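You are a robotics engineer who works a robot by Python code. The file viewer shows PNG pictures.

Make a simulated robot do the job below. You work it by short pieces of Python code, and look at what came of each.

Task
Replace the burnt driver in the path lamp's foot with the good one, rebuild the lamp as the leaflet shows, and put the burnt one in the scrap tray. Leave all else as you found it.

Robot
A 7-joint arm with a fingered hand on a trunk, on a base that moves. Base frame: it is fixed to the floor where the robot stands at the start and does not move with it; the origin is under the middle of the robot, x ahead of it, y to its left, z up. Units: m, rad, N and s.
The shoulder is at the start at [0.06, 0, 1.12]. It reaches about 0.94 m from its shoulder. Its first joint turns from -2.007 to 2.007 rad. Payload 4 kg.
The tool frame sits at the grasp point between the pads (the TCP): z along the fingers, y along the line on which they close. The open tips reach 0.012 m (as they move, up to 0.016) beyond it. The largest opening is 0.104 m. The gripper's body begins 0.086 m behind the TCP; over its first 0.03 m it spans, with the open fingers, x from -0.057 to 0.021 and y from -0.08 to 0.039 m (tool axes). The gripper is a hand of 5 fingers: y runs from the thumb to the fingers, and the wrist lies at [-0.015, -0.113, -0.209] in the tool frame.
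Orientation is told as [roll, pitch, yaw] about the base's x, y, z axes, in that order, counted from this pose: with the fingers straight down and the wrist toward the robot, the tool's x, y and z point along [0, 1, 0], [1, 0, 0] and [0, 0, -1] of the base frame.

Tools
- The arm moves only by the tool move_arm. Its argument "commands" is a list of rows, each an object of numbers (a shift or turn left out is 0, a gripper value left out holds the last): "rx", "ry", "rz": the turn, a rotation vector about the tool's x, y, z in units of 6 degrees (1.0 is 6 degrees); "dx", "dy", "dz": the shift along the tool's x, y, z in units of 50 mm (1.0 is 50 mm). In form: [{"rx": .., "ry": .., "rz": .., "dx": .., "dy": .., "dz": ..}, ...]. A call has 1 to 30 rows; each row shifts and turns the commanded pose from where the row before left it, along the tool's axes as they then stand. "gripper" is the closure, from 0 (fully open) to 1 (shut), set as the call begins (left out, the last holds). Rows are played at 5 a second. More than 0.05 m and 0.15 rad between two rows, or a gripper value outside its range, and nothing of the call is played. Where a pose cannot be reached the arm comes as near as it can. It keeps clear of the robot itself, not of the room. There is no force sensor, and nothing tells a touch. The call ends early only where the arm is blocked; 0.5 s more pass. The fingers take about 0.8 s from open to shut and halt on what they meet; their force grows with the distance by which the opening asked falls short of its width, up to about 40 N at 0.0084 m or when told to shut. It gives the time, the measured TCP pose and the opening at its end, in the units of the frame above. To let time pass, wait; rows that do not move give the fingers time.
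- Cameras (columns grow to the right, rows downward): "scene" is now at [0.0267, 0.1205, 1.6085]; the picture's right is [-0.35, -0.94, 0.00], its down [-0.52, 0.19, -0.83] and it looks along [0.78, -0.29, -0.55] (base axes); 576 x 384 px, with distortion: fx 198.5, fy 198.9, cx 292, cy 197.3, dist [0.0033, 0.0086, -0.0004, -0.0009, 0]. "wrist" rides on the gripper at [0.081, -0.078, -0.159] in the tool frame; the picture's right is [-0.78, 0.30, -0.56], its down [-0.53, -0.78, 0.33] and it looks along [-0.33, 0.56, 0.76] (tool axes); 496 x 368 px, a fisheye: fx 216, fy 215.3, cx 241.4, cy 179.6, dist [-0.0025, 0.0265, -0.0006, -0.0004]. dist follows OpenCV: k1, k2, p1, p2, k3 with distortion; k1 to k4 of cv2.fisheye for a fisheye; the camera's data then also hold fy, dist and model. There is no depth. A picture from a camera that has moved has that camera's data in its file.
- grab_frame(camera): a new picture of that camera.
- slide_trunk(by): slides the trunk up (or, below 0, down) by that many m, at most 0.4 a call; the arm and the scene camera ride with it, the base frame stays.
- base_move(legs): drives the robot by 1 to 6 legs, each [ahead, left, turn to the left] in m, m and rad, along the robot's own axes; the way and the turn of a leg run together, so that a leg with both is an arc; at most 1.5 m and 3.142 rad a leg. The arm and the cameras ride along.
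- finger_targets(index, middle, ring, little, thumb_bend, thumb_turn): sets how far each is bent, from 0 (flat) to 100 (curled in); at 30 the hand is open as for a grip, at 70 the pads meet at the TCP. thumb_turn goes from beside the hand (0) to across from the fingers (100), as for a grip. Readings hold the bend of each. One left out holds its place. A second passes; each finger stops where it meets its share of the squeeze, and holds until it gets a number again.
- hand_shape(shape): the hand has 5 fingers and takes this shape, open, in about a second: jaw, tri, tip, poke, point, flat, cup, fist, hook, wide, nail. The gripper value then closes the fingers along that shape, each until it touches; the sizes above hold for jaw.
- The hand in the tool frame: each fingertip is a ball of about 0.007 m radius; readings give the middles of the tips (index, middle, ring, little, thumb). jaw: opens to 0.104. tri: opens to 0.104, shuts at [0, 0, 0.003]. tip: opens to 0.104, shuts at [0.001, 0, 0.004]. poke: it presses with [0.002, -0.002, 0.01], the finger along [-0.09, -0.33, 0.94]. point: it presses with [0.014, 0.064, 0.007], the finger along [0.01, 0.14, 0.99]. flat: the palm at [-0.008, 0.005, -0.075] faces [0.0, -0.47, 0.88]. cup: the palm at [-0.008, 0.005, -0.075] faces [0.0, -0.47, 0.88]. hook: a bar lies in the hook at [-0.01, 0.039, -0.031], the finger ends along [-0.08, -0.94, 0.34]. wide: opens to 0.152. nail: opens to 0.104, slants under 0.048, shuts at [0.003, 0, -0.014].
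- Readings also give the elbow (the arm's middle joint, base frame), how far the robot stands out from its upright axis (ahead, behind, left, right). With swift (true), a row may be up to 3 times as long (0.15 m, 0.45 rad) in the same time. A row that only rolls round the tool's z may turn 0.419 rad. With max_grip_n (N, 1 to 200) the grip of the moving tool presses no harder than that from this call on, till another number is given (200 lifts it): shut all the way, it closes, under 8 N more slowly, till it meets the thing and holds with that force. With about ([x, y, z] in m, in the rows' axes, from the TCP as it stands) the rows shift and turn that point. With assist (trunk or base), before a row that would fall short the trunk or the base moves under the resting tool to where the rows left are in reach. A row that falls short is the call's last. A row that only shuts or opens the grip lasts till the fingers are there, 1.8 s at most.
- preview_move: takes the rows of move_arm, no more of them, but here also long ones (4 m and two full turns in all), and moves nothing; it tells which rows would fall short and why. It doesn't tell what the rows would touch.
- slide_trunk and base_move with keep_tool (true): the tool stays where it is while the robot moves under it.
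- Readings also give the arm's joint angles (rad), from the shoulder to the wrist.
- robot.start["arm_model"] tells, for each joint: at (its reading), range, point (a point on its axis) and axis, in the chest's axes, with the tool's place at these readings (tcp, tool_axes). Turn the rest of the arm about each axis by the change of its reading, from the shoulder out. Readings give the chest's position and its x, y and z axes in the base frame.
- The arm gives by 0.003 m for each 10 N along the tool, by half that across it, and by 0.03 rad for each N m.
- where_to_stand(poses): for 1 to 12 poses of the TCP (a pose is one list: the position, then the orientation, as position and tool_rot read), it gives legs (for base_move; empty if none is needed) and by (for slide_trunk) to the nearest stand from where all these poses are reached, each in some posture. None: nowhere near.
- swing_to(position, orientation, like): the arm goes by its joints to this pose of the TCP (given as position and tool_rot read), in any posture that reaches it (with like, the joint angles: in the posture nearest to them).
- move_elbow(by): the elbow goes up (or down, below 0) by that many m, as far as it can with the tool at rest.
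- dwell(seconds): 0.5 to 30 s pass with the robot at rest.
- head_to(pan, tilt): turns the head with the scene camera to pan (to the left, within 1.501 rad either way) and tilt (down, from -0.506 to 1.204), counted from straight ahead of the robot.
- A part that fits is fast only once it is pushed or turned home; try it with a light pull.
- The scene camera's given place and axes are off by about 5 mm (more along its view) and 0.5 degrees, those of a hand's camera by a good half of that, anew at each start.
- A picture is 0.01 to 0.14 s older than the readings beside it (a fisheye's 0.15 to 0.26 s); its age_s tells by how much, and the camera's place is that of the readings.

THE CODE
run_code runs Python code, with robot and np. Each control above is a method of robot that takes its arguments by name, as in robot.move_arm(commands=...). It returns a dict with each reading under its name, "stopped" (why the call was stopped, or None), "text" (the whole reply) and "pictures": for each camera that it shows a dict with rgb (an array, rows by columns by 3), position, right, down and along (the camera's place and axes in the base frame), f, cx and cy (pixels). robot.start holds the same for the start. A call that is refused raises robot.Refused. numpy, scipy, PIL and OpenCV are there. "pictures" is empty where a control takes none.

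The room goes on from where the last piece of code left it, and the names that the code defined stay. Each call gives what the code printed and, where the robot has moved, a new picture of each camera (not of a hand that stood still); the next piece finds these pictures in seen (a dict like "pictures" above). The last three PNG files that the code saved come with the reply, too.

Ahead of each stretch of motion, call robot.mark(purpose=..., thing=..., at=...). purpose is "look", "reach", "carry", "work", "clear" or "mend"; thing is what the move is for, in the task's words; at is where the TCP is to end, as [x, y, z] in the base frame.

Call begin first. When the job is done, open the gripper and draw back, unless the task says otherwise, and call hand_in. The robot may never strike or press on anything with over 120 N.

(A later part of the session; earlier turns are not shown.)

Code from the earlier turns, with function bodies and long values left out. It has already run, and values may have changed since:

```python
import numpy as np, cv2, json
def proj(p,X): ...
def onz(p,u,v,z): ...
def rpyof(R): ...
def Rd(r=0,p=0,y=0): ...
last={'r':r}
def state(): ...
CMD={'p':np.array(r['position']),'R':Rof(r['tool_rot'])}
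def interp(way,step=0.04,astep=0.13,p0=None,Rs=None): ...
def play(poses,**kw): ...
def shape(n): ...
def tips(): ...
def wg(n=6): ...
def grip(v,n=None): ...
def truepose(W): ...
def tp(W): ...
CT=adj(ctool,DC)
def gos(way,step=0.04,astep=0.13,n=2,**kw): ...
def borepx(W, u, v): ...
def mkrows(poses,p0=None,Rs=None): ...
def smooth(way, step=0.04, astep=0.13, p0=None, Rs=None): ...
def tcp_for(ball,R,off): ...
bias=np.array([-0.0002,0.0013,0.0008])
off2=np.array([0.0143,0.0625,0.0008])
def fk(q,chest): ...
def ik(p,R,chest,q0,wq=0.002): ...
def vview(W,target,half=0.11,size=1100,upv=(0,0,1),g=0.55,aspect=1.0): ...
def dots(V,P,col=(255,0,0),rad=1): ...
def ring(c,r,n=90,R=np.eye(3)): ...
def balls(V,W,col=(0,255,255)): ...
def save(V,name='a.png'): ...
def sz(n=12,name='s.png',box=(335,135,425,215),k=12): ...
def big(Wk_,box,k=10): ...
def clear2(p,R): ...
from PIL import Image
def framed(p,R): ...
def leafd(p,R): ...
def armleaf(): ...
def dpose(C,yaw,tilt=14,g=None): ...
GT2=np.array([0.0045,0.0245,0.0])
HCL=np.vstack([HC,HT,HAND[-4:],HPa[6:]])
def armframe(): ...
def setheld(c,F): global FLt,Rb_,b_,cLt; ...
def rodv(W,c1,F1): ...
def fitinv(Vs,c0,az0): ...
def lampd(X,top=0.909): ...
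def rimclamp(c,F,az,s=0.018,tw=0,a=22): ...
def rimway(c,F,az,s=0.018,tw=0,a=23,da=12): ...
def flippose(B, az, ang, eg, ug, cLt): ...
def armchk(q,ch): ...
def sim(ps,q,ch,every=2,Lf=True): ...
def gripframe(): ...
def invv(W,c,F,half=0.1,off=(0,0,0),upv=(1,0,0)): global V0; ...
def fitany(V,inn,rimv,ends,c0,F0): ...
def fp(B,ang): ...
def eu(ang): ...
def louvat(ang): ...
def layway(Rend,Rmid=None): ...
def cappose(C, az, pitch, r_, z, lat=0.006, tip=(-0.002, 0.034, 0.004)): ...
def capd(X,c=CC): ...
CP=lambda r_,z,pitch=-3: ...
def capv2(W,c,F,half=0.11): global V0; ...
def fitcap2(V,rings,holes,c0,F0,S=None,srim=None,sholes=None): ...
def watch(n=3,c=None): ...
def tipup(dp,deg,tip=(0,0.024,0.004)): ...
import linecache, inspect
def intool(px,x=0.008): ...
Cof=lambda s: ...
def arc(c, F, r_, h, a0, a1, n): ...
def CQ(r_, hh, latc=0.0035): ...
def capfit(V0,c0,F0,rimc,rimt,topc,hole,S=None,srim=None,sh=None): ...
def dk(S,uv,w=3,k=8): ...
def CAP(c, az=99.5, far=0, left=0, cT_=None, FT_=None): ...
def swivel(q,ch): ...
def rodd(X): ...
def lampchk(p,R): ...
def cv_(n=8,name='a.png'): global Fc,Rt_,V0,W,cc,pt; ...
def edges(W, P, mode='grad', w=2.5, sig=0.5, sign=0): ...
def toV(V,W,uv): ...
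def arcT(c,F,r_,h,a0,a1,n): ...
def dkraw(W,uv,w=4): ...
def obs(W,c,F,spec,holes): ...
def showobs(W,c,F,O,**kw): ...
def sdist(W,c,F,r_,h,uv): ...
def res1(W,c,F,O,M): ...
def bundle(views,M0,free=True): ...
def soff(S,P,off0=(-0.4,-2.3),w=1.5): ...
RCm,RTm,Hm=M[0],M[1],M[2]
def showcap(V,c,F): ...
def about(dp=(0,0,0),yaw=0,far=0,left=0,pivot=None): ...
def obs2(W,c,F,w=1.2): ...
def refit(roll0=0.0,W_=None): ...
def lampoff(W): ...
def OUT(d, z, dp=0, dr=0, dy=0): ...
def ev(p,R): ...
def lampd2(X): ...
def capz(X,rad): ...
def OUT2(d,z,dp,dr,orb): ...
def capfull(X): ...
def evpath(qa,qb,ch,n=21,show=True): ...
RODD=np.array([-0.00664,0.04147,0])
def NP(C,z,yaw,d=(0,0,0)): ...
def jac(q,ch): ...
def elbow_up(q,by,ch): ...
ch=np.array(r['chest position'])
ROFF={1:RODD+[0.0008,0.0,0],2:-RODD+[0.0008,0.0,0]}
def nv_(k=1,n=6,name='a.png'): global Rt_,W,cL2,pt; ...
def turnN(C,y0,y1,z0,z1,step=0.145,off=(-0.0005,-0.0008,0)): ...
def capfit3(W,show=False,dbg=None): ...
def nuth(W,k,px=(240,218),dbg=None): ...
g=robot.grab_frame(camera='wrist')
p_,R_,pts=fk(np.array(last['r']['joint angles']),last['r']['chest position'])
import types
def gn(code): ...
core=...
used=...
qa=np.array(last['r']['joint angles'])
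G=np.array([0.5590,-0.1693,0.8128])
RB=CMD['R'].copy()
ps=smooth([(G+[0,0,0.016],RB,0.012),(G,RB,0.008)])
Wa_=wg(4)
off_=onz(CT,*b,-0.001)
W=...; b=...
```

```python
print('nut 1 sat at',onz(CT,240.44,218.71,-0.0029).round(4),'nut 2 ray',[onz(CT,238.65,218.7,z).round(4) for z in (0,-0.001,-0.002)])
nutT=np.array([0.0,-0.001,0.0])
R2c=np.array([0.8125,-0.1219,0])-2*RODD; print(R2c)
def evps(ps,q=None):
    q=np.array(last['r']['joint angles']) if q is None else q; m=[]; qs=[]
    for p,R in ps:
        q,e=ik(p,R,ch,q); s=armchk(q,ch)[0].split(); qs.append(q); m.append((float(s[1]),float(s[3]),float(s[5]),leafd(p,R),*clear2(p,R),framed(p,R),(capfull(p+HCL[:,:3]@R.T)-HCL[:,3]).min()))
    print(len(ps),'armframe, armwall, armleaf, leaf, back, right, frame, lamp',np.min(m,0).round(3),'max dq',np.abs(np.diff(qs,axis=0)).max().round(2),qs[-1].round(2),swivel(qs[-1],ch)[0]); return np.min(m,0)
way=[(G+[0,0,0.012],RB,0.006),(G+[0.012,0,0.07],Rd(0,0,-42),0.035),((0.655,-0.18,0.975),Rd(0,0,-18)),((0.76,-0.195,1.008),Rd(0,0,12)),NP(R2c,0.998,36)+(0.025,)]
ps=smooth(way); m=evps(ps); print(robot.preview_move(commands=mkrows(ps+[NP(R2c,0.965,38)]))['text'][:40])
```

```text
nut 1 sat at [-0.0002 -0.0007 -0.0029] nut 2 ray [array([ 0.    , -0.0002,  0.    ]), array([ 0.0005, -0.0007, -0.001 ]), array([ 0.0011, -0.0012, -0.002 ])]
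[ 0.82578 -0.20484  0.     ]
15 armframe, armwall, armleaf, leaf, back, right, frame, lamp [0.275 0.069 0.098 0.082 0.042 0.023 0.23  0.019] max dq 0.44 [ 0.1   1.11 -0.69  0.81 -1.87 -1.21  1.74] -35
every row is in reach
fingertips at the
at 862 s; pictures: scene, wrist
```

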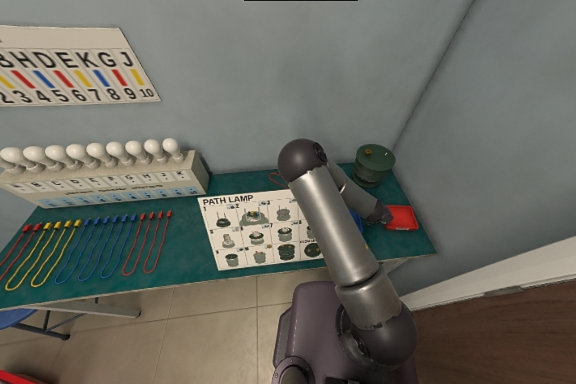

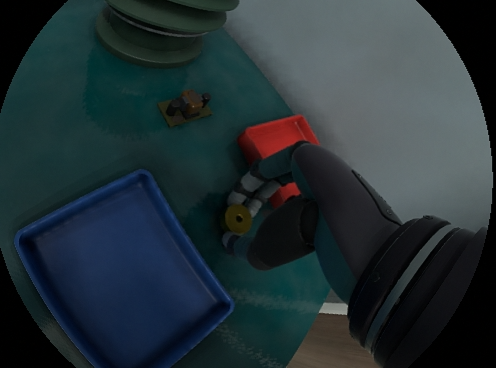

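```python
def qs_(ps,q=None):
    q=np.array(last['r']['joint angles']) if q is None else q; out=[]
    for p,R in ps: q,e=ik(p,R,ch,q); out.append(q)
    return np.array(out)
strk=turnN(R2c,36,-66,0.966,0.966)
Q=qs_(ps+strk); print(Q[::3].round(2)); evps(ps+strk)
way=[(G+[0,0,0.012],RB,0.006),(G+[0.012,0,0.07],Rd(0,0,-50),0.035),((0.655,-0.18,0.975),Rd(0,0,-48)),((0.76,-0.195,1.008),Rd(0,0,-32)),NP(R2c,0.998,36)+(0.025,)]
ps2=smooth(way); Q=qs_(ps2+strk); print(Q[::2].round(2)); evps(ps2+strk)
```

```text
[[-0.67  1.09 -0.87  2.12 -0.73 -0.24  1.89]
 [-0.61  0.8  -0.88  2.15 -0.98 -0.18  1.79]
 [-0.5   0.67 -0.95  1.91 -1.76 -0.41  2.13]
 [-0.27  0.76 -0.86  1.58 -1.83 -0.72  1.95]
 [-0.04  0.94 -0.75  1.16 -1.86 -1.02  1.79]
 [ 0.05  1.11 -0.7   0.93 -1.84 -1.07  1.77]
 [-0.11  1.06 -0.81  1.11 -1.83 -0.82  2.1 ]
 [-0.28  1.12 -1.01  1.17 -1.92 -0.7   2.63]
 [-0.44  1.43 -1.53  1.21 -1.57 -0.91  2.98]
 [-0.49  1.27 -1.28  1.39 -1.57 -0.59  2.98]]
28 armframe, armwall, armleaf, leaf, back, right, frame, lamp [ 0.275  0.069  0.081  0.082  0.021  0.023  0.23  -0.007] max dq 0.48 [-0.49  1.27 -1.28  1.39 -1.57 -0.59  2.98] -66
[[-0.67  1.09 -0.87  2.12 -0.73 -0.24  1.89]
 [-0.63  0.91 -0.85  2.13 -0.83 -0.13  1.86]
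 [-0.4   0.58 -0.59  2.05 -0.84  0.19  1.62]
 [-0.16  0.53 -0.34  1.82 -0.67  0.41  1.3 ]
 [ 0.1   0.62 -0.08  1.51 -0.54  0.48  0.89]
 [ 0.3   0.7   0.15  1.38 -0.47  0.47  0.54]
 [ 0.5   0.79  0.42  1.27 -0.42  0.5   0.15]
 [ 0.63  0.92  0.64  1.14 -0.39  0.6  -0.22]
 [ 0.69  1.05  0.81  0.99 -0.36  0.76 -0.57]
 [ 0.68  1.17  0.91  0.81 -0.34  0.96 -0.87]
 [ 0.67  1.1   0.77  1.01 -0.36  0.69 -0.57]
 [ 0.57  0.99  0.56  1.11 -0.37  0.53 -0.2 ]
 [ 0.4   0.91  0.29  1.17 -0.39  0.46  0.19]
 [ 0.2   0.89  0.03  1.17 -0.41  0.49  0.58]
 [ 0.05  0.92 -0.16  1.12 -0.42  0.61  0.91]
 [-0.04  0.98 -0.27  1.01 -0.4   0.8   1.17]]
32 armframe, armwall, armleaf, leaf, back, right, frame, lamp [ 0.109  0.068  0.098  0.082  0.021  0.023  0.232 -0.007] max dq 0.21 [-0.06  1.03 -0.31  0.94 -0.39  0.91  1.29] -15
at 862 s; pictures: none, as the robot has not moved
```

```python
robot.mark(purpose='carry',thing='second thumb nut',at=[float(R2c[0]),float(R2c[1]),0.967])
play(ps2+[ps2[-1]]); tips(); print(armframe())
wg(2); W=wg(8); pt,Rt_=tp(W); cL2=capfit3(W,True); b=borepx(W,239,218); print(b)
Xr=cL2+ROFF[2]
V=vview(W,[Xr[0],Xr[1],0.96],half=0.016,size=700,g=0.6); dots(V,[[Xr[0],Xr[1],cL2[2]+Hm+z] for z in (0,0.0125)],(255,0,0),2); dots(V,ring([Xr[0],Xr[1],cL2[2]+Hm],0.0035,20),(255,255,0)); Vr2=V
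V=vview(W,pt,half=0.025,size=700,g=0.6); ct=pt+Rt_@(nutT+[0,0,-0.001]); dots(V,ring(ct,0.0139,40)); dots(V,ring(ct-[0,0,0.009],0.0139,40),(0,255,0)); dots(V,[ct],(255,255,0),2); save([Vr2,V]); print('rod',Xr.round(4),'nut',ct.round(4),((ct-Xr)*1000).round(1))
nuth(W,1,proj(W,cL2+ROFF[1]+[0,0,Hm+0.018])[0])
```

```text
t 867.0 pos [0.8278, -0.2047, 0.9992] rpy [ 0.2 -0.2 35.8] open 0.0181 stopped None
   q [0.696, 1.176, 0.958, 0.819, -0.389, 0.967, -0.848] elbow [0.3941, -0.2692, 1.2544] bend [63.0, 65.0, 100.0, 100.0, 61.0, 100.0]
   err mm [ 1.2 -0.4  1.2] deg [ 0.29 -0.   -0.25]
tips [[0.0083, 0.0154, 0.0041], [-0.0084, 0.0141, 0.0032], [-0.0259, -0.0038, -0.0657], [-0.0369, -0.0062, -0.0708], [-0.0007, -0.0199, 0.003]] open 0.0181
(np.float64(0.106), np.float64(0.067))
true [ 0.8256 -0.2046  0.9968] [ 0.22 -0.06 35.71] minus cmd [-1.  -0.3 -1.2]
cap [ 0.817  -0.1635  0.9389] top z 0.9522 165 / 174
(np.float64(238.08), np.float64(218.77))
rod [ 0.8245 -0.205   0.9389] nut [ 0.8248 -0.2052  0.9978] [ 0.3 -0.2 58.9]
cap [ 0.817  -0.1635  0.9389] top z 0.9522 165 / 174
bore [176. 154.] top over cap 18.9 side [-0.1  0.2] TCP over cap 44.6
at 867 s; pictures: scene, wrist, a.png
```

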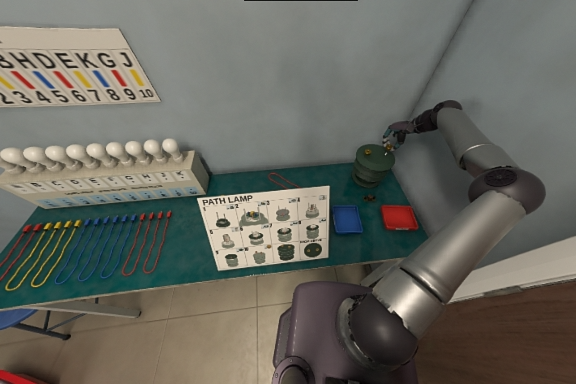

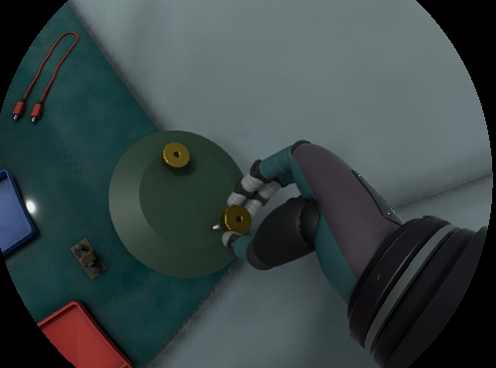

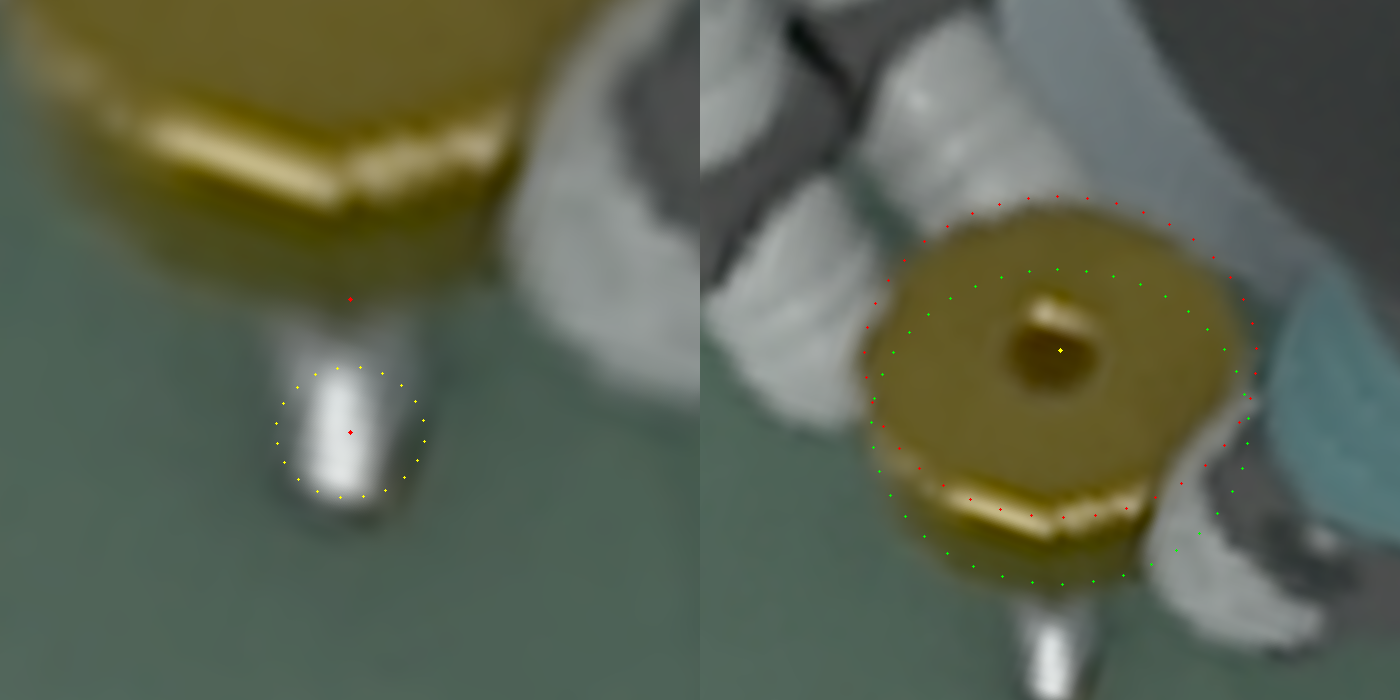

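```python
nutT=np.array([0.0006,-0.0009,0.0]); ROFF[2]=ROFF[2]+[0,0.0002,0]
p_=CMD['p']+[0,-0.0002,0]; p_[2]=0.9815
gos([(p_,None,0.008)],n=2); V=nv_(2,name='b.png')
e_=(pt+Rt_@nutT-(cL2+ROFF[2]))*[1,1,0]; print(e_.round(4))
if np.linalg.norm(e_)<0.002:
    p0=CMD['p']-e_
    gos([(p0+[0,0,-0.001],Rd(0,0,38),0.002),(p0+[0,0,-0.007],Rd(0,0,33),0.0015)],n=2); tips(); V=nv_(2)
```

```text
t 868.1 pos [0.8264, -0.2061, 0.9803] rpy [ 0.2 -0.2 35.8] open 0.0184 stopped None
   q [0.7, 1.197, 0.949, 0.833, -0.391, 0.937, -0.86] elbow [0.3945, -0.2678, 1.2474] bend [63.0, 64.0, 100.0, 100.0, 61.0, 100.0]
   err mm [-0.2 -1.6 -1.2] deg [ 0.29 -0.   -0.25]
true [ 0.8254 -0.2047  0.9813] [ 0.15 -0.05 35.76] minus cmd [-1.2 -0.2 -0.2]
cap [ 0.8165 -0.1643  0.9393] top z 0.9526 147 / 178
bore px (np.float64(238.17), np.float64(218.68)) hand axis - rod mm [0.3 0.9] | if on the rod: top over cap 29.4 mm, side off [0.2 1.2] | TCP over cap 28.6
[0.0003 0.0009 0.    ]
t 869.6 pos [0.8256, -0.205, 0.9745] rpy [ 0.   0.2 33.3] open 0.0184 stopped None
   q [0.705, 1.183, 0.925, 0.873, -0.394, 0.887, -0.81] elbow [0.3932, -0.2671, 1.2525] bend [63.0, 64.0, 100.0, 100.0, 62.0, 100.0]
   err mm [-0.7  0.4  0. ] deg [-0.09  0.14  0.29]
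tips [[0.0083, 0.0154, 0.0041], [-0.0091, 0.015, 0.0046], [-0.0259, -0.0038, -0.0657], [-0.0369, -0.0062, -0.0708], [0.0, -0.0195, 0.003]] open 0.0184
true [ 0.8244 -0.2047  0.9746] [ 0.04  0.17 33.08] minus cmd [-1.9  0.6  0.1]
cap [ 0.8165 -0.1636  0.9392] top z 0.9525 146 / 171
bore px (np.float64(238.18), np.float64(218.65)) hand axis - rod mm [-0.6  0.1] | if on the rod: top over cap 21.8 mm, side off [0.1 0.3] | TCP over cap 22.2
at 870 s; pictures: scene, wrist, b.png, a.png
```

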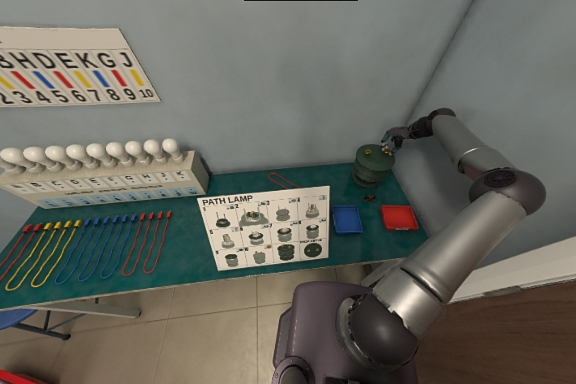

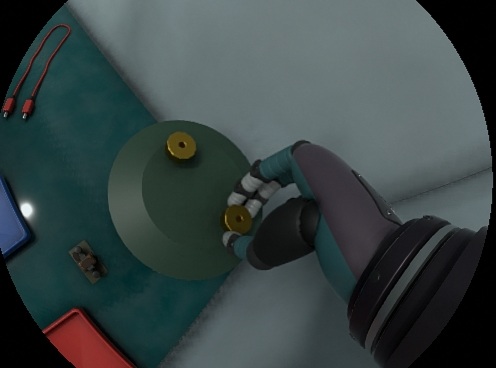

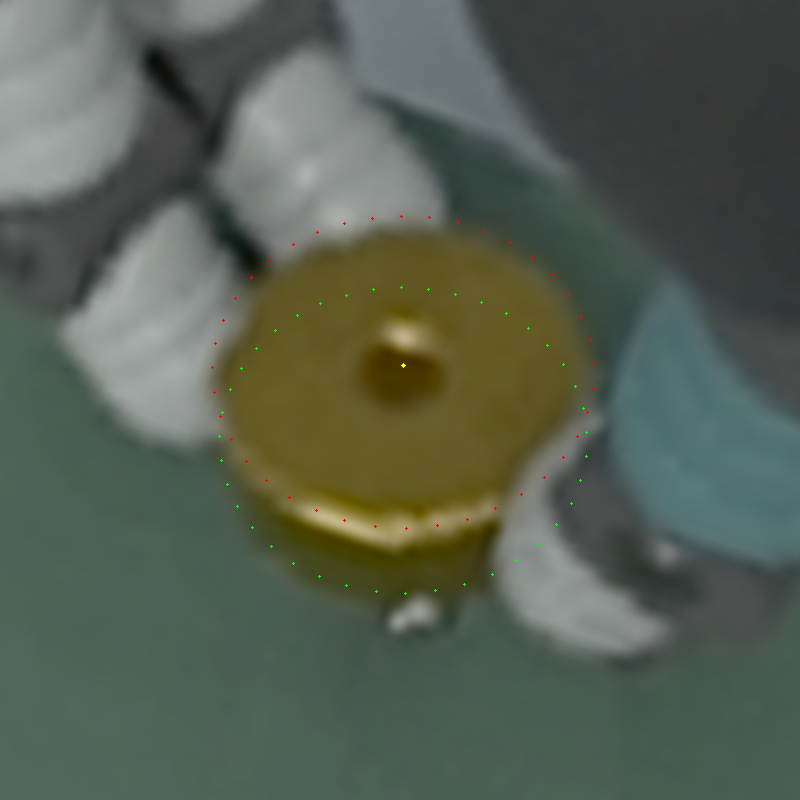

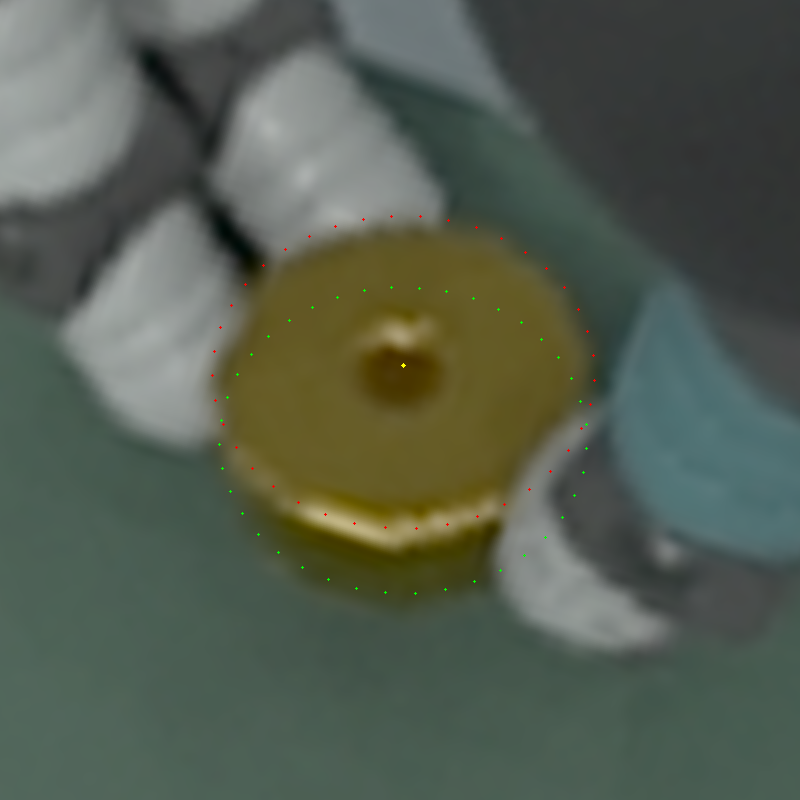

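```python
GA=CMD['p'].copy()+[0.0004,-0.0001,0]; GA[2]=0.9690
robot.mark(purpose='work',thing='second thumb nut',at=[float(v) for v in GA])
C2=GA+Rd(0,0,35)@nutT; print(C2)
ps=interp([(GA,Rd(0,0,35),0.002)])+turnN(C2,35,-64,0.9690,0.9686,off=nutT); evps(ps)
play(ps+[ps[-1]]); tips(); wg(2); W=wg(12); tp(W); h0=nuth(W,2)
p0=CMD['p'].copy(); gos([(p0+[0,0,0.0046],None,0.0024)],n=2); wg(2); W=wg(12); tp(W); h1=nuth(W,2,dbg='a.png')
```

```text
[ 0.8255834  -0.20549144  0.969     ]
15 armframe, armwall, armleaf, leaf, back, right, frame, lamp [ 0.105  0.069  0.219  0.254  0.026  0.023  0.353 -0.007] max dq 0.21 [-0.03  1.   -0.24  0.97 -0.46  0.89  1.28] -11
t 873.2 pos [0.8241, -0.2065, 0.9704] rpy [  0.1  -0.3 -64.1] open 0.0183 stopped None
   q [-0.026, 0.993, -0.234, 0.977, -0.469, 0.888, 1.299] elbow [0.4361, -0.0536, 1.3135] bend [64.0, 64.0, 100.0, 100.0, 62.0, 100.0]
   err mm [-1.3  0.1  1.8] deg [-0.26 -0.25 -0.11]
tips [[0.0083, 0.0154, 0.0041], [-0.0093, 0.014, 0.0046], [-0.0259, -0.0038, -0.0657], [-0.0369, -0.0062, -0.0708], [-0.0003, -0.0198, 0.0037]] open 0.0183
true [ 0.8244 -0.2059  0.9695] [ 5.000e-02 -4.100e-01 -6.415e+01] minus cmd [-1.1  0.7  0.9]
cap [ 0.8175 -0.1629  0.9393] top z 0.9526 121 / 176
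bore [238.8 219.5] top over cap 19.0 side [-0.8  0.3] TCP over cap 16.9
t 874.0 pos [0.8242, -0.2064, 0.9711] rpy [ -0.2  -0.3 -64. ] open 0.0183 stopped None
   q [-0.024, 0.991, -0.232, 0.977, -0.469, 0.894, 1.293] elbow [0.4391, -0.0547, 1.3112] bend [64.0, 64.0, 100.0, 100.0, 62.0, 100.0]
   err mm [-1.2  0.2 -2.1] deg [-0.33  0.03  0.  ]
true [ 0.8259 -0.2062  0.9703] [-6.000e-02 -2.200e-01 -6.413e+01] minus cmd [ 0.4  0.3 -2.9]
cap [ 0.8186 -0.1633  0.9391] top z 0.9524 131 / 182
bore [238.1 219.6] top over cap 18.8 side [-0.3  0.1] TCP over cap 17.9
at 874 s; pictures: scene, wrist, a.png
```

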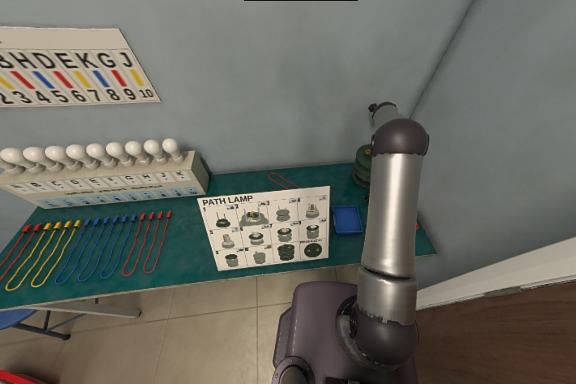

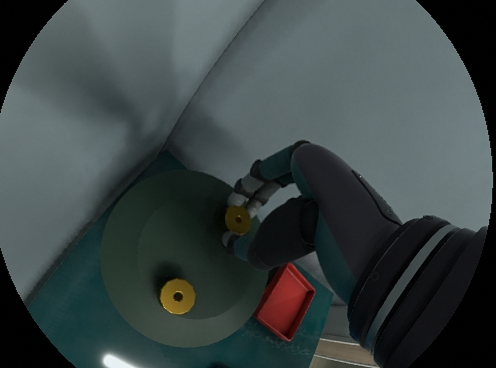

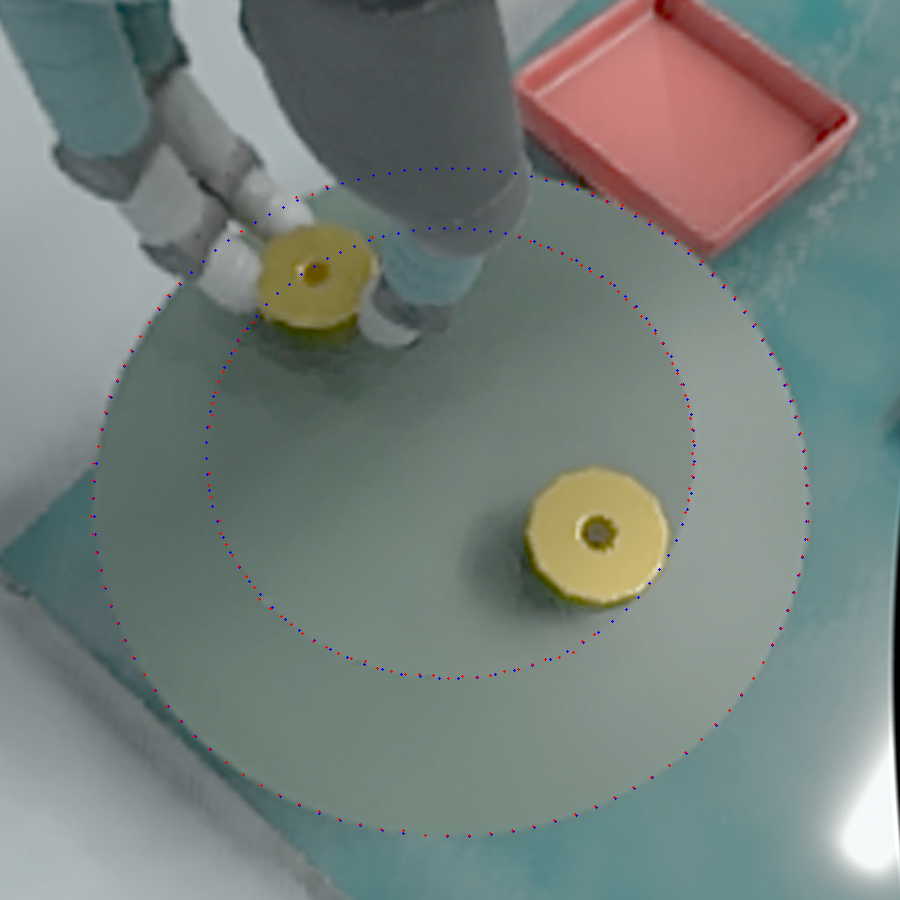

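```python
C2o=np.array([0.8250,-0.2049,0]); C1o=np.array([0.8122,-0.1209,0]); Rp=Rd(0,0,5)
def BALL(C,a,r_,z): return tcp_for(np.array([C[0]+r_*np.cos(a),C[1]+r_*np.sin(a),z])-bias,Rp,off2),Rp
p0=CMD['p'].copy(); Rq=CMD['R'].copy(); pr=p0-[0,0,0.0028]
ps=[(pr,Rq)]*3+smooth([(p0+[0,0,0.017],Rd(0,0,-60),0.012),(p0+[-0.03,0.004,0.026],Rd(0,0,-28)),BALL(C2o,np.pi/2,0.028,0.995)],p0=pr); evps(ps)
robot.mark(purpose='reach',thing='second thumb nut',at=[float(v) for v in BALL(C2o,np.pi/2,0.027,0.966)[0]])
play(ps,gripper=0.55); shape('point')
wg(2); W=wg(8); pt,Rt_=tp(W); c=capfit3(W,True); ball=pt+Rt_@np.array(last['r']['fingertips'][0]); print('ball-nut2',((ball-c-ROFF[2])*1000).round(1), 'ball over cap',(ball[2]-c[2]-Hm).round(4))
for k in (1,2): nuth(W,k,proj(W,c+ROFF[k]+[0,0,Hm+0.0185])[0])
Image.fromarray(big(W,(130,80,300,240),6)).save('a.png')
```

```text
14 armframe, armwall, armleaf, leaf, back, right, frame, lamp [ 0.129  0.15   0.22   0.21   0.026  0.042  0.298 -0.007] max dq 0.17 [ 0.72  0.81  0.65  1.39 -0.41  0.47 -0.15] 26
t 877.4 pos [0.764, -0.1976, 0.996] rpy [ 0.  -0.1  5.2] open 0.0472 stopped None
   q [0.709, 0.801, 0.635, 1.393, -0.384, 0.464, -0.168] elbow [0.3356, -0.2232, 1.3617] bend [51.0, 52.0, 95.0, 96.0, 51.0, 100.0]
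   err mm [-0.2  0.3  1. ] deg [ 0.01 -0.06  0.16]
point 0.0001 [27.0, 98.0, 97.0, 95.0, 100.0, 63.0] [[0.0146, 0.0655, -0.0013], [-0.0098, -0.0073, -0.0548], [-0.0259, -0.0103, -0.0582], [-0.0369, -0.0105, -0.0602], [0.0179, 0.0325, -0.0272]]
true [ 0.7623 -0.1976  0.9952] [-0.05  0.05  5.06] minus cmd [-1.9  0.3  0.2]
cap [ 0.8157 -0.1642  0.9386] top z 0.9519 135 / 170
ball-nut2 [ 3.1 28.2 57.8] ball over cap 0.0445
cap [ 0.8157 -0.1642  0.9386] top z 0.9519 135 / 170
bore [188.3 143.9] top over cap 18.6 side [-0.   0.2] TCP over cap 43.3
cap [ 0.8157 -0.1642  0.9386] top z 0.9519 135 / 170
bore [250.1 183.9] top over cap 14.7 side [-0.1 -0.2] TCP over cap 43.3
at 879 s; pictures: scene, wrist, a.png
```

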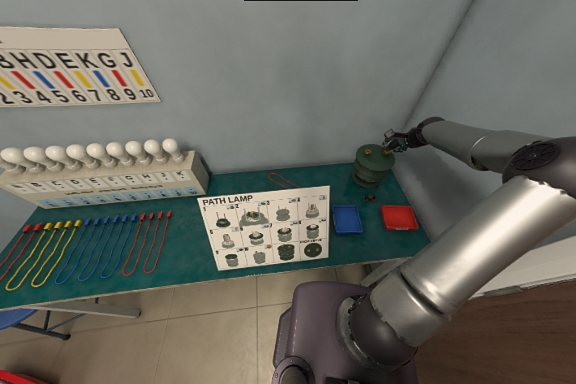

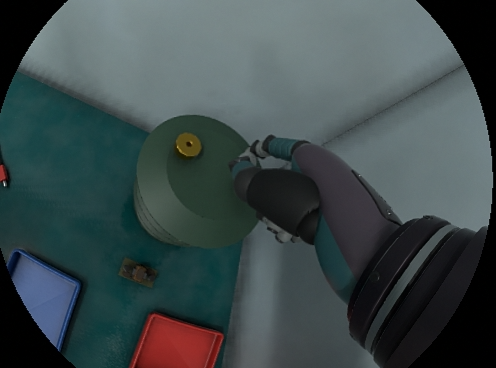

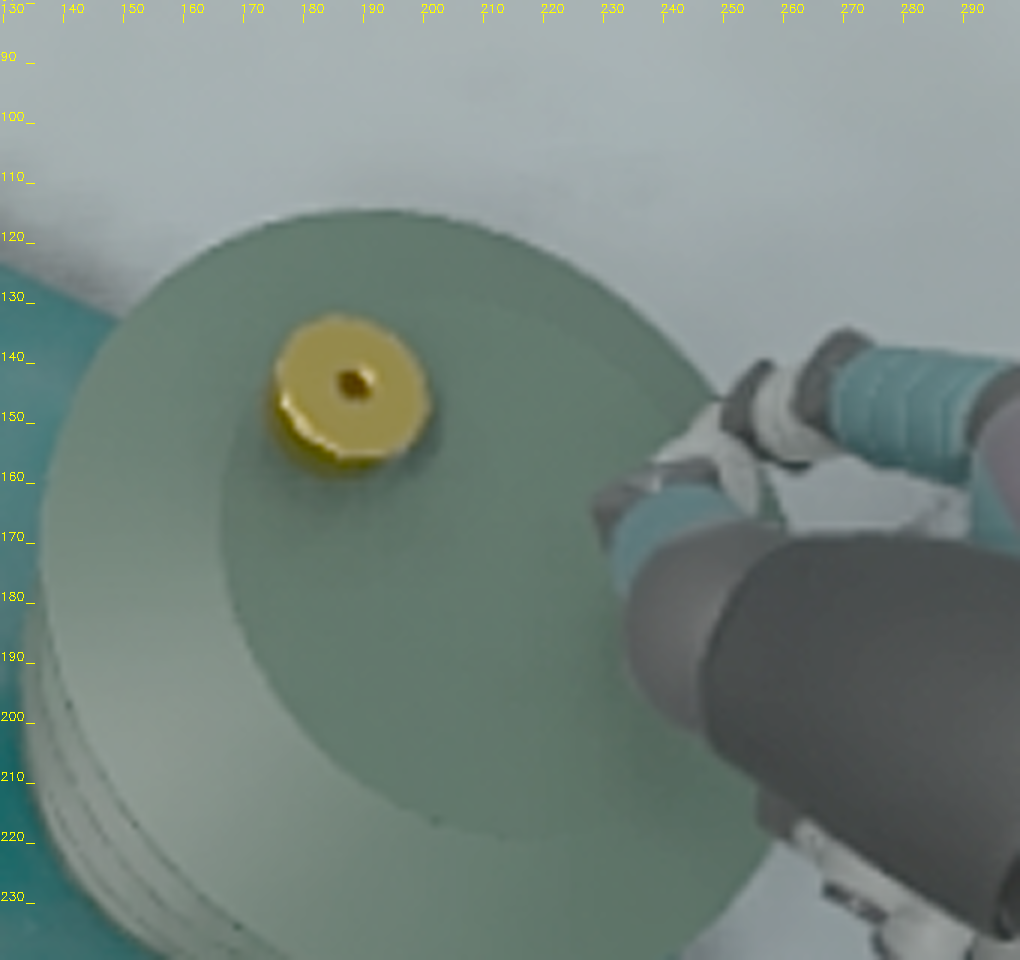

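```python
def spin(C,a0,turns,z0,z1,rad=0.0152,nper=13,rin=None,rout=0.0195):
    n=int(round(turns*nper)); out=[]
    for i in range(1,n+1):
        a=a0-2*np.pi*turns*i/n; rr=rad+(0.4*(rin-rad) if (i==1 and rin) else 0)
        out.append(BALL(C,a,rr,z0+(z1-z0)*i/n))
    out.append(BALL(C,a,rout,z1)); return out
robot.mark(purpose='work',thing='second thumb nut',at=[float(v) for v in BALL(C2o,-np.pi/2,0.0195,0.9635)[0]])
ps=interp([BALL(C2o,np.pi/2,0.027,0.9662)+(0.012,)])+spin(C2o,np.pi/2,4.5,0.9662,0.9638,rin=0.027); evps(ps[::3])
play(ps+[ps[-1]]); tips()
def both(h1,h2,name='a.png'):
    global W,pt,Rt_
    wg(2); W=wg(10); pt,Rt_=tp(W); c=capfit3(W); out=[]
    for k,h in ((1,h1),(2,h2)): out.append(nuth(W,k,proj(W,c+ROFF[k]+[0,0,Hm+h/1000])[0]))
    V=vview(W,c+[0,0,0.02],half=0.075,size=1000,g=0.55,aspect=0.75); save(V,name); return out
hh=both(18.6,16)
```

```text
21 armframe, armwall, armleaf, leaf, back, right, frame, lamp [ 0.102  0.108  0.315  0.208  0.103  0.035  0.273 -0.007] max dq 0.09 [ 0.78  0.9   0.65  1.34 -0.39  0.45 -0.27] 29
t 893.9 pos [0.7619, -0.2439, 0.9674] rpy [0.  0.1 5. ] open 0.0 stopped None
   q [0.794, 0.901, 0.672, 1.333, -0.4, 0.468, -0.265] elbow [0.3373, -0.2552, 1.3328] bend [29.0, 100.0, 100.0, 100.0, 98.0, 87.0]
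   err mm [-2.3  1.5  3.6] deg [-0.01  0.06  0.04]
tips [[0.0141, 0.062, -0.0004], [-0.0098, -0.0072, -0.057], [-0.0244, -0.0092, -0.0622], [-0.0368, -0.0095, -0.0668], [0.0174, 0.0319, -0.0268]] open 0.0
true [ 0.7631 -0.2443  0.9667] [0.06 0.05 5.03] minus cmd [-1.1  1.1  2.9]
cap [ 0.8161 -0.1636  0.9389] top z 0.9522 130 / 177
bore [160.7  99.1] top over cap 18.3 side [-0.1  0.2] TCP over cap 14.5
cap [ 0.8161 -0.1636  0.9389] top z 0.9522 130 / 177
bore [232.8 146.1] top over cap 16.4 side [-0. -0.] TCP over cap 14.5
at 894 s; pictures: scene, wrist, a.png
```

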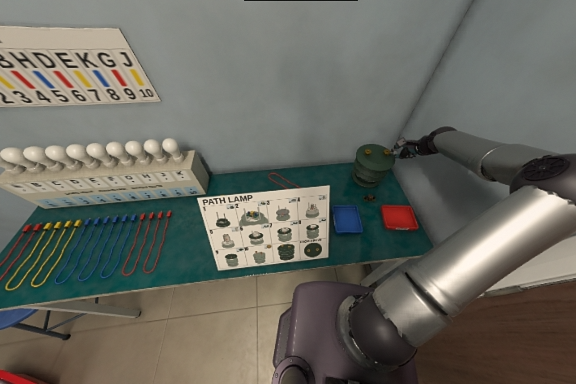

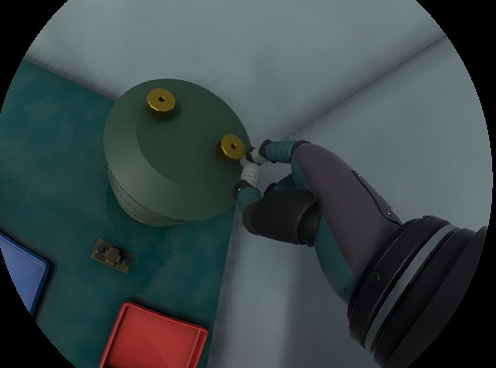

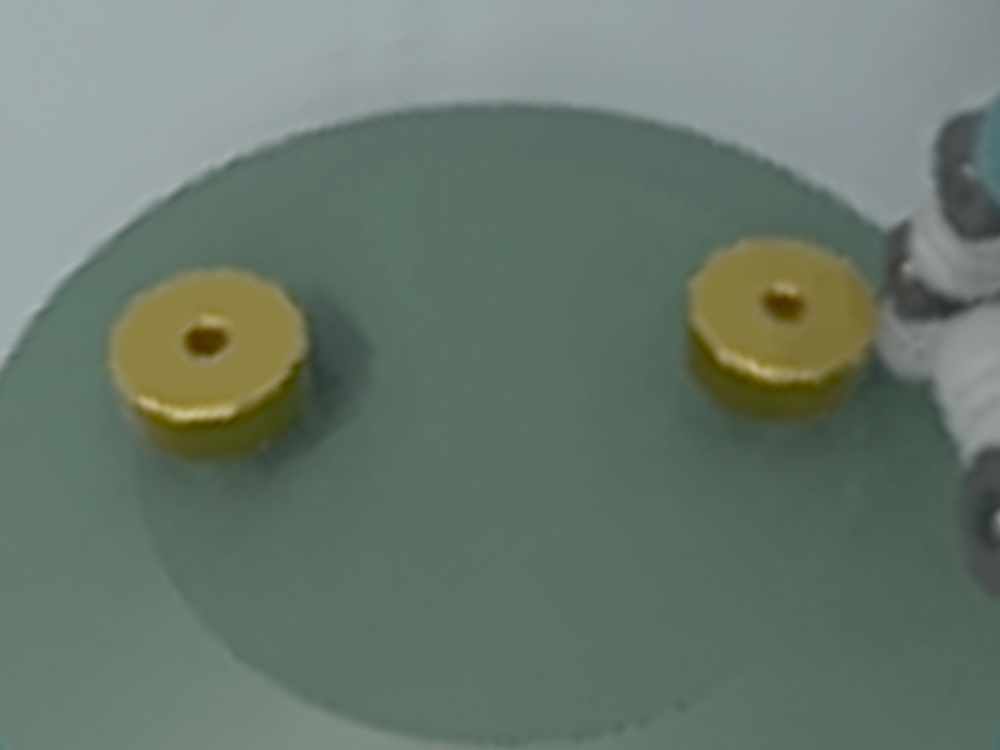

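```python
c=capfit3(W); V=vview(W,c+ROFF[2]+[0,-0.012,0.028],half=0.04,size=1000,g=0.55); balls(V,W)
dots(V,ring(c+ROFF[2]+[0,0,Hm+0.0164],0.0139,40)); dots(V,ring(c+ROFF[2]+[0,0,Hm+0.0034],0.0139,40),(0,255,0)); save(V)
ball=pt+Rt_@np.array(last['r']['fingertips'][0]); print('ball - nut axis',((ball-c-ROFF[2])*1000).round(1)[:2],'over cap',((ball[2]-c[2]-Hm)*1000).round(1))
for nm in ('W2e','W2f','W2g'):
    w=globals()[nm]; p,R=truepose(w); print(nm,p.round(4)); nuth(w,2,(236,142))
```

```text
ball - nut axis [  0.  -19.9] over cap 14.8
W2e [ 0.7587 -0.2441  0.9607]
cap [ 0.8148 -0.1644  0.9388] top z 0.9521 117 / 181
bore [235.8 142.7] top over cap 14.0 side [0.2 0.7] TCP over cap 8.7
W2f [ 0.7611 -0.2447  0.9606]
cap [ 0.8154 -0.163   0.9395] top z 0.9528 119 / 172
bore [234.6 141.6] top over cap 15.2 side [0.1 0.6] TCP over cap 7.8
W2g [ 0.7605 -0.2461  0.9616]
cap [ 0.8152 -0.1646  0.9399] top z 0.9532 115 / 184
bore [235.2 141.1] top over cap 16.5 side [0.2 0.8] TCP over cap 8.4
at 894 s; pictures: a.png
```

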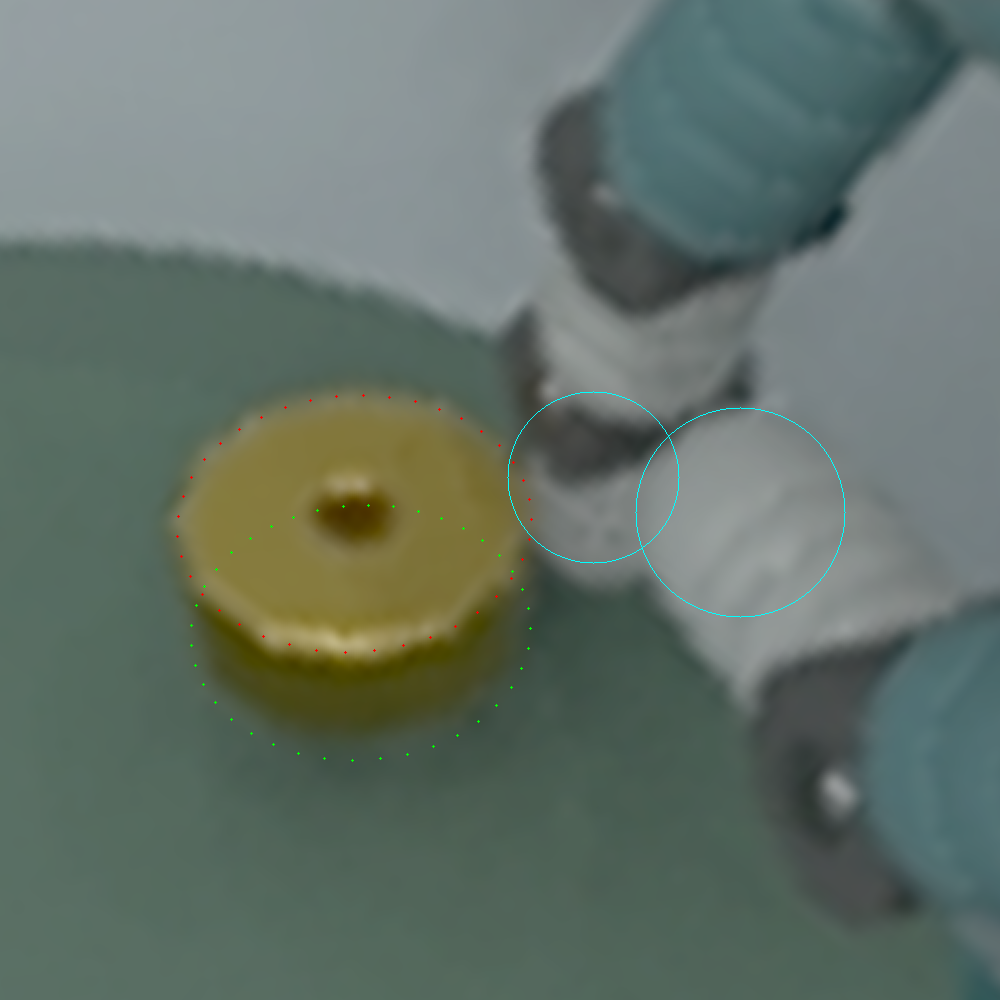

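```python
ps=[BALL(C2o,-np.pi/2,0.022,0.9615)]+spin(C2o,-np.pi/2,5.0,0.9607,0.9597,rin=0.022)
play(ps+[ps[-1]]); tips(); hh=both(18.4,14)
```

```text
t 909.2 pos [0.7636, -0.2446, 0.9649] rpy [ 0.1 -0.1  4.9] open 0.0001 stopped None
   q [0.784, 0.897, 0.651, 1.337, -0.37, 0.456, -0.286] elbow [0.3386, -0.2508, 1.3352] bend [29.0, 100.0, 100.0, 100.0, 98.0, 87.0]
   err mm [-0.6  0.8  5.2] deg [ 0.12 -0.1  -0.07]
tips [[0.014, 0.0624, 0.0001], [-0.0098, -0.0072, -0.057], [-0.0244, -0.0092, -0.0622], [-0.0368, -0.0095, -0.0668], [0.0174, 0.0319, -0.0268]] open 0.0001
true [ 0.7627 -0.2458  0.9636] [0.02 0.   4.99] minus cmd [-1.5 -0.4  3.9]
cap [ 0.8167 -0.1649  0.9392] top z 0.9525 122 / 181
bore [162.   96.4] top over cap 18.0 side [-0.1  0.3] TCP over cap 11.1
cap [ 0.8167 -0.1649  0.9392] top z 0.9525 122 / 181
bore [233.6 144.7] top over cap 14.3 side [0.  0.1] TCP over cap 11.1
at 909 s; pictures: scene, wrist, a.png
```

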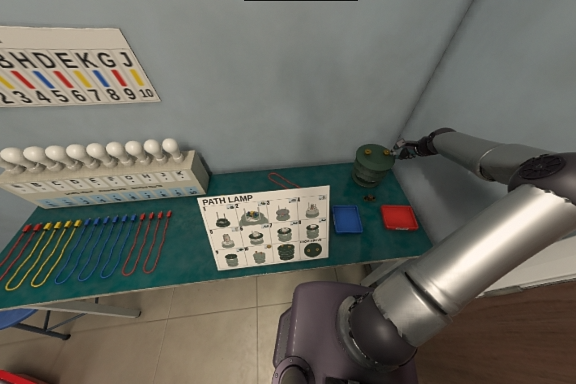

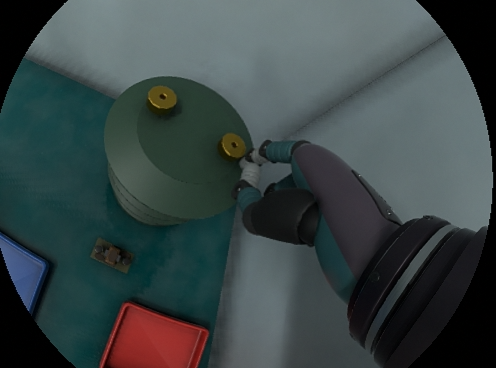

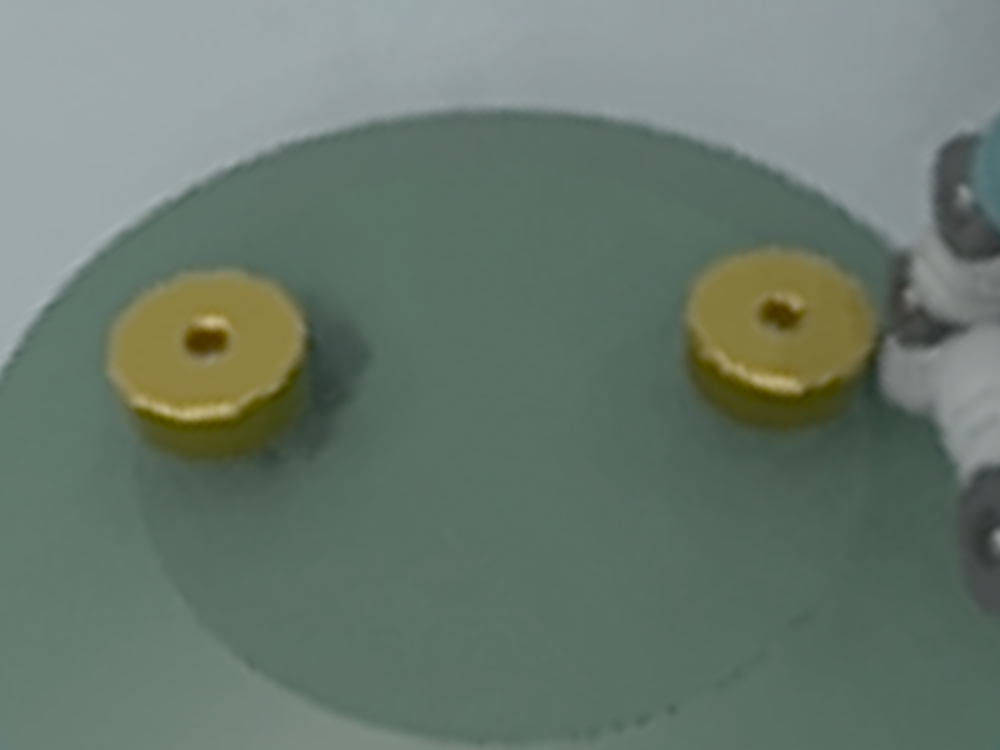

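```python
ps=spin(C2o,-np.pi/2,1.5,0.9600,0.9600,rin=0.0195,rout=0.024)
play(ps)
robot.mark(purpose='work',thing='first thumb nut',at=[float(v) for v in BALL(C1o,-np.pi/2,0.0195,0.961)[0]])
ps=interp([BALL(C1o,-np.pi/2,0.027,0.9638)+(0.017,)])+spin(C1o,-np.pi/2,6.0,0.9635,0.9605,rin=0.027); evps(ps[::3])
play(ps+[ps[-1]]); tips(); hh=both(15.6,13.7)
```

```text
t 914.0 pos [0.7629, -0.2008, 0.9643] rpy [ 0.1 -0.1  4.9] open 0.0959 stopped None
   q [0.7, 0.846, 0.607, 1.408, -0.398, 0.405, -0.171] elbow [0.3482, -0.2288, 1.3507] bend [28.0, 100.0, 100.0, 100.0, 98.0, 87.0]
   err mm [-1.3  1.1  4.3] deg [ 0.12 -0.1  -0.07]
28 armframe, armwall, armleaf, leaf, back, right, frame, lamp [ 0.133  0.158  0.245  0.141  0.094  0.085  0.295 -0.008] max dq 0.11 [ 0.61  0.78  0.54  1.51 -0.39  0.33 -0.09] 21
t 933.7 pos [0.7473, -0.1608, 0.9665] rpy [0.  0.  4.9] open 0.0959 stopped None
   q [0.616, 0.761, 0.536, 1.517, -0.361, 0.339, -0.105] elbow [0.3415, -0.2005, 1.3684] bend [30.0, 100.0, 100.0, 100.0, 98.0, 87.0]
   err mm [-4.1  0.6  6. ] deg [ 0.    0.   -0.07]
tips [[0.0127, 0.0608, 0.0004], [-0.0098, -0.0072, -0.057], [-0.0244, -0.0092, -0.0622], [-0.0368, -0.0095, -0.0668], [0.0174, 0.0319, -0.0268]] open 0.0959
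true [ 0.7468 -0.1611  0.9654] [0.03 0.1  4.9 ] minus cmd [-4.6  0.3  4.9]
cap [ 0.8199 -0.1647  0.9379] top z 0.9512 68 / 113
bore [236.1 144.2] top over cap 14.3 side [-0.2 -0.9] TCP over cap 14.2
cap [ 0.8199 -0.1647  0.9379] top z 0.9512 68 / 113
bore [292.3 183.5] top over cap 12.7 side [-0.7 -0.9] TCP over cap 14.2
at 934 s; pictures: scene, wrist, a.png
```

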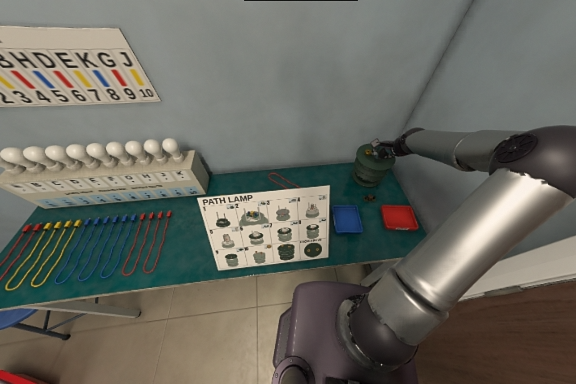

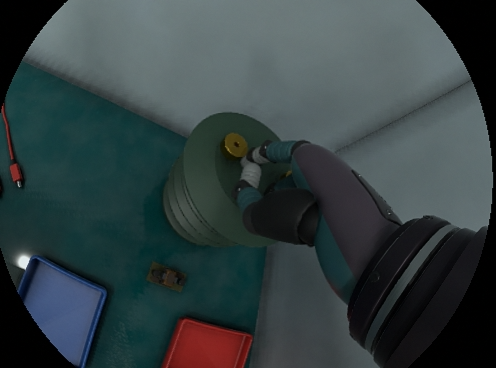

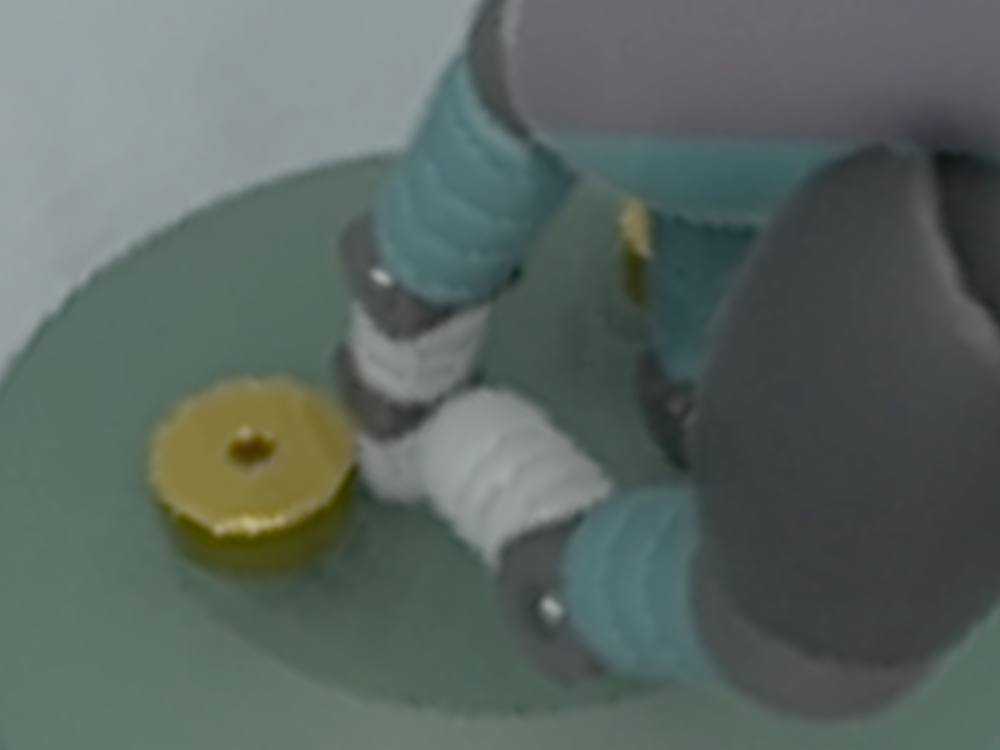

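```python
c=capfit3(W,True,dbg='a.png')
ball=pt+Rt_@np.array(last['r']['fingertips'][0]); print('ball - nut axis',((ball-c-ROFF[1])*1000).round(1)[:2],'over cap',((ball[2]-c[2]-Hm)*1000).round(1))
V=vview(W,[0.79,-0.15,0.86],half=0.16,size=1000,g=0.5); dots(V,ring([0.8165,-0.1642,0.80],0.072,90)); dots(V,ring([0.8165,-0.1642,0.865],0.0803,90),(0,255,255)); dots(V,ring([0.8165,-0.1642,0.9402],RCm,90),(255,255,0)); save(V,'b.png')
Sx=sz(10,'s.png',(340,120,420,200),11)
```

```text
cap [ 0.8199 -0.1647  0.9379] top z 0.9512 68 / 113
ball - nut axis [ -7.8 -20. ] over cap 13.7
at 934 s; pictures: a.png, b.png, s.png
```

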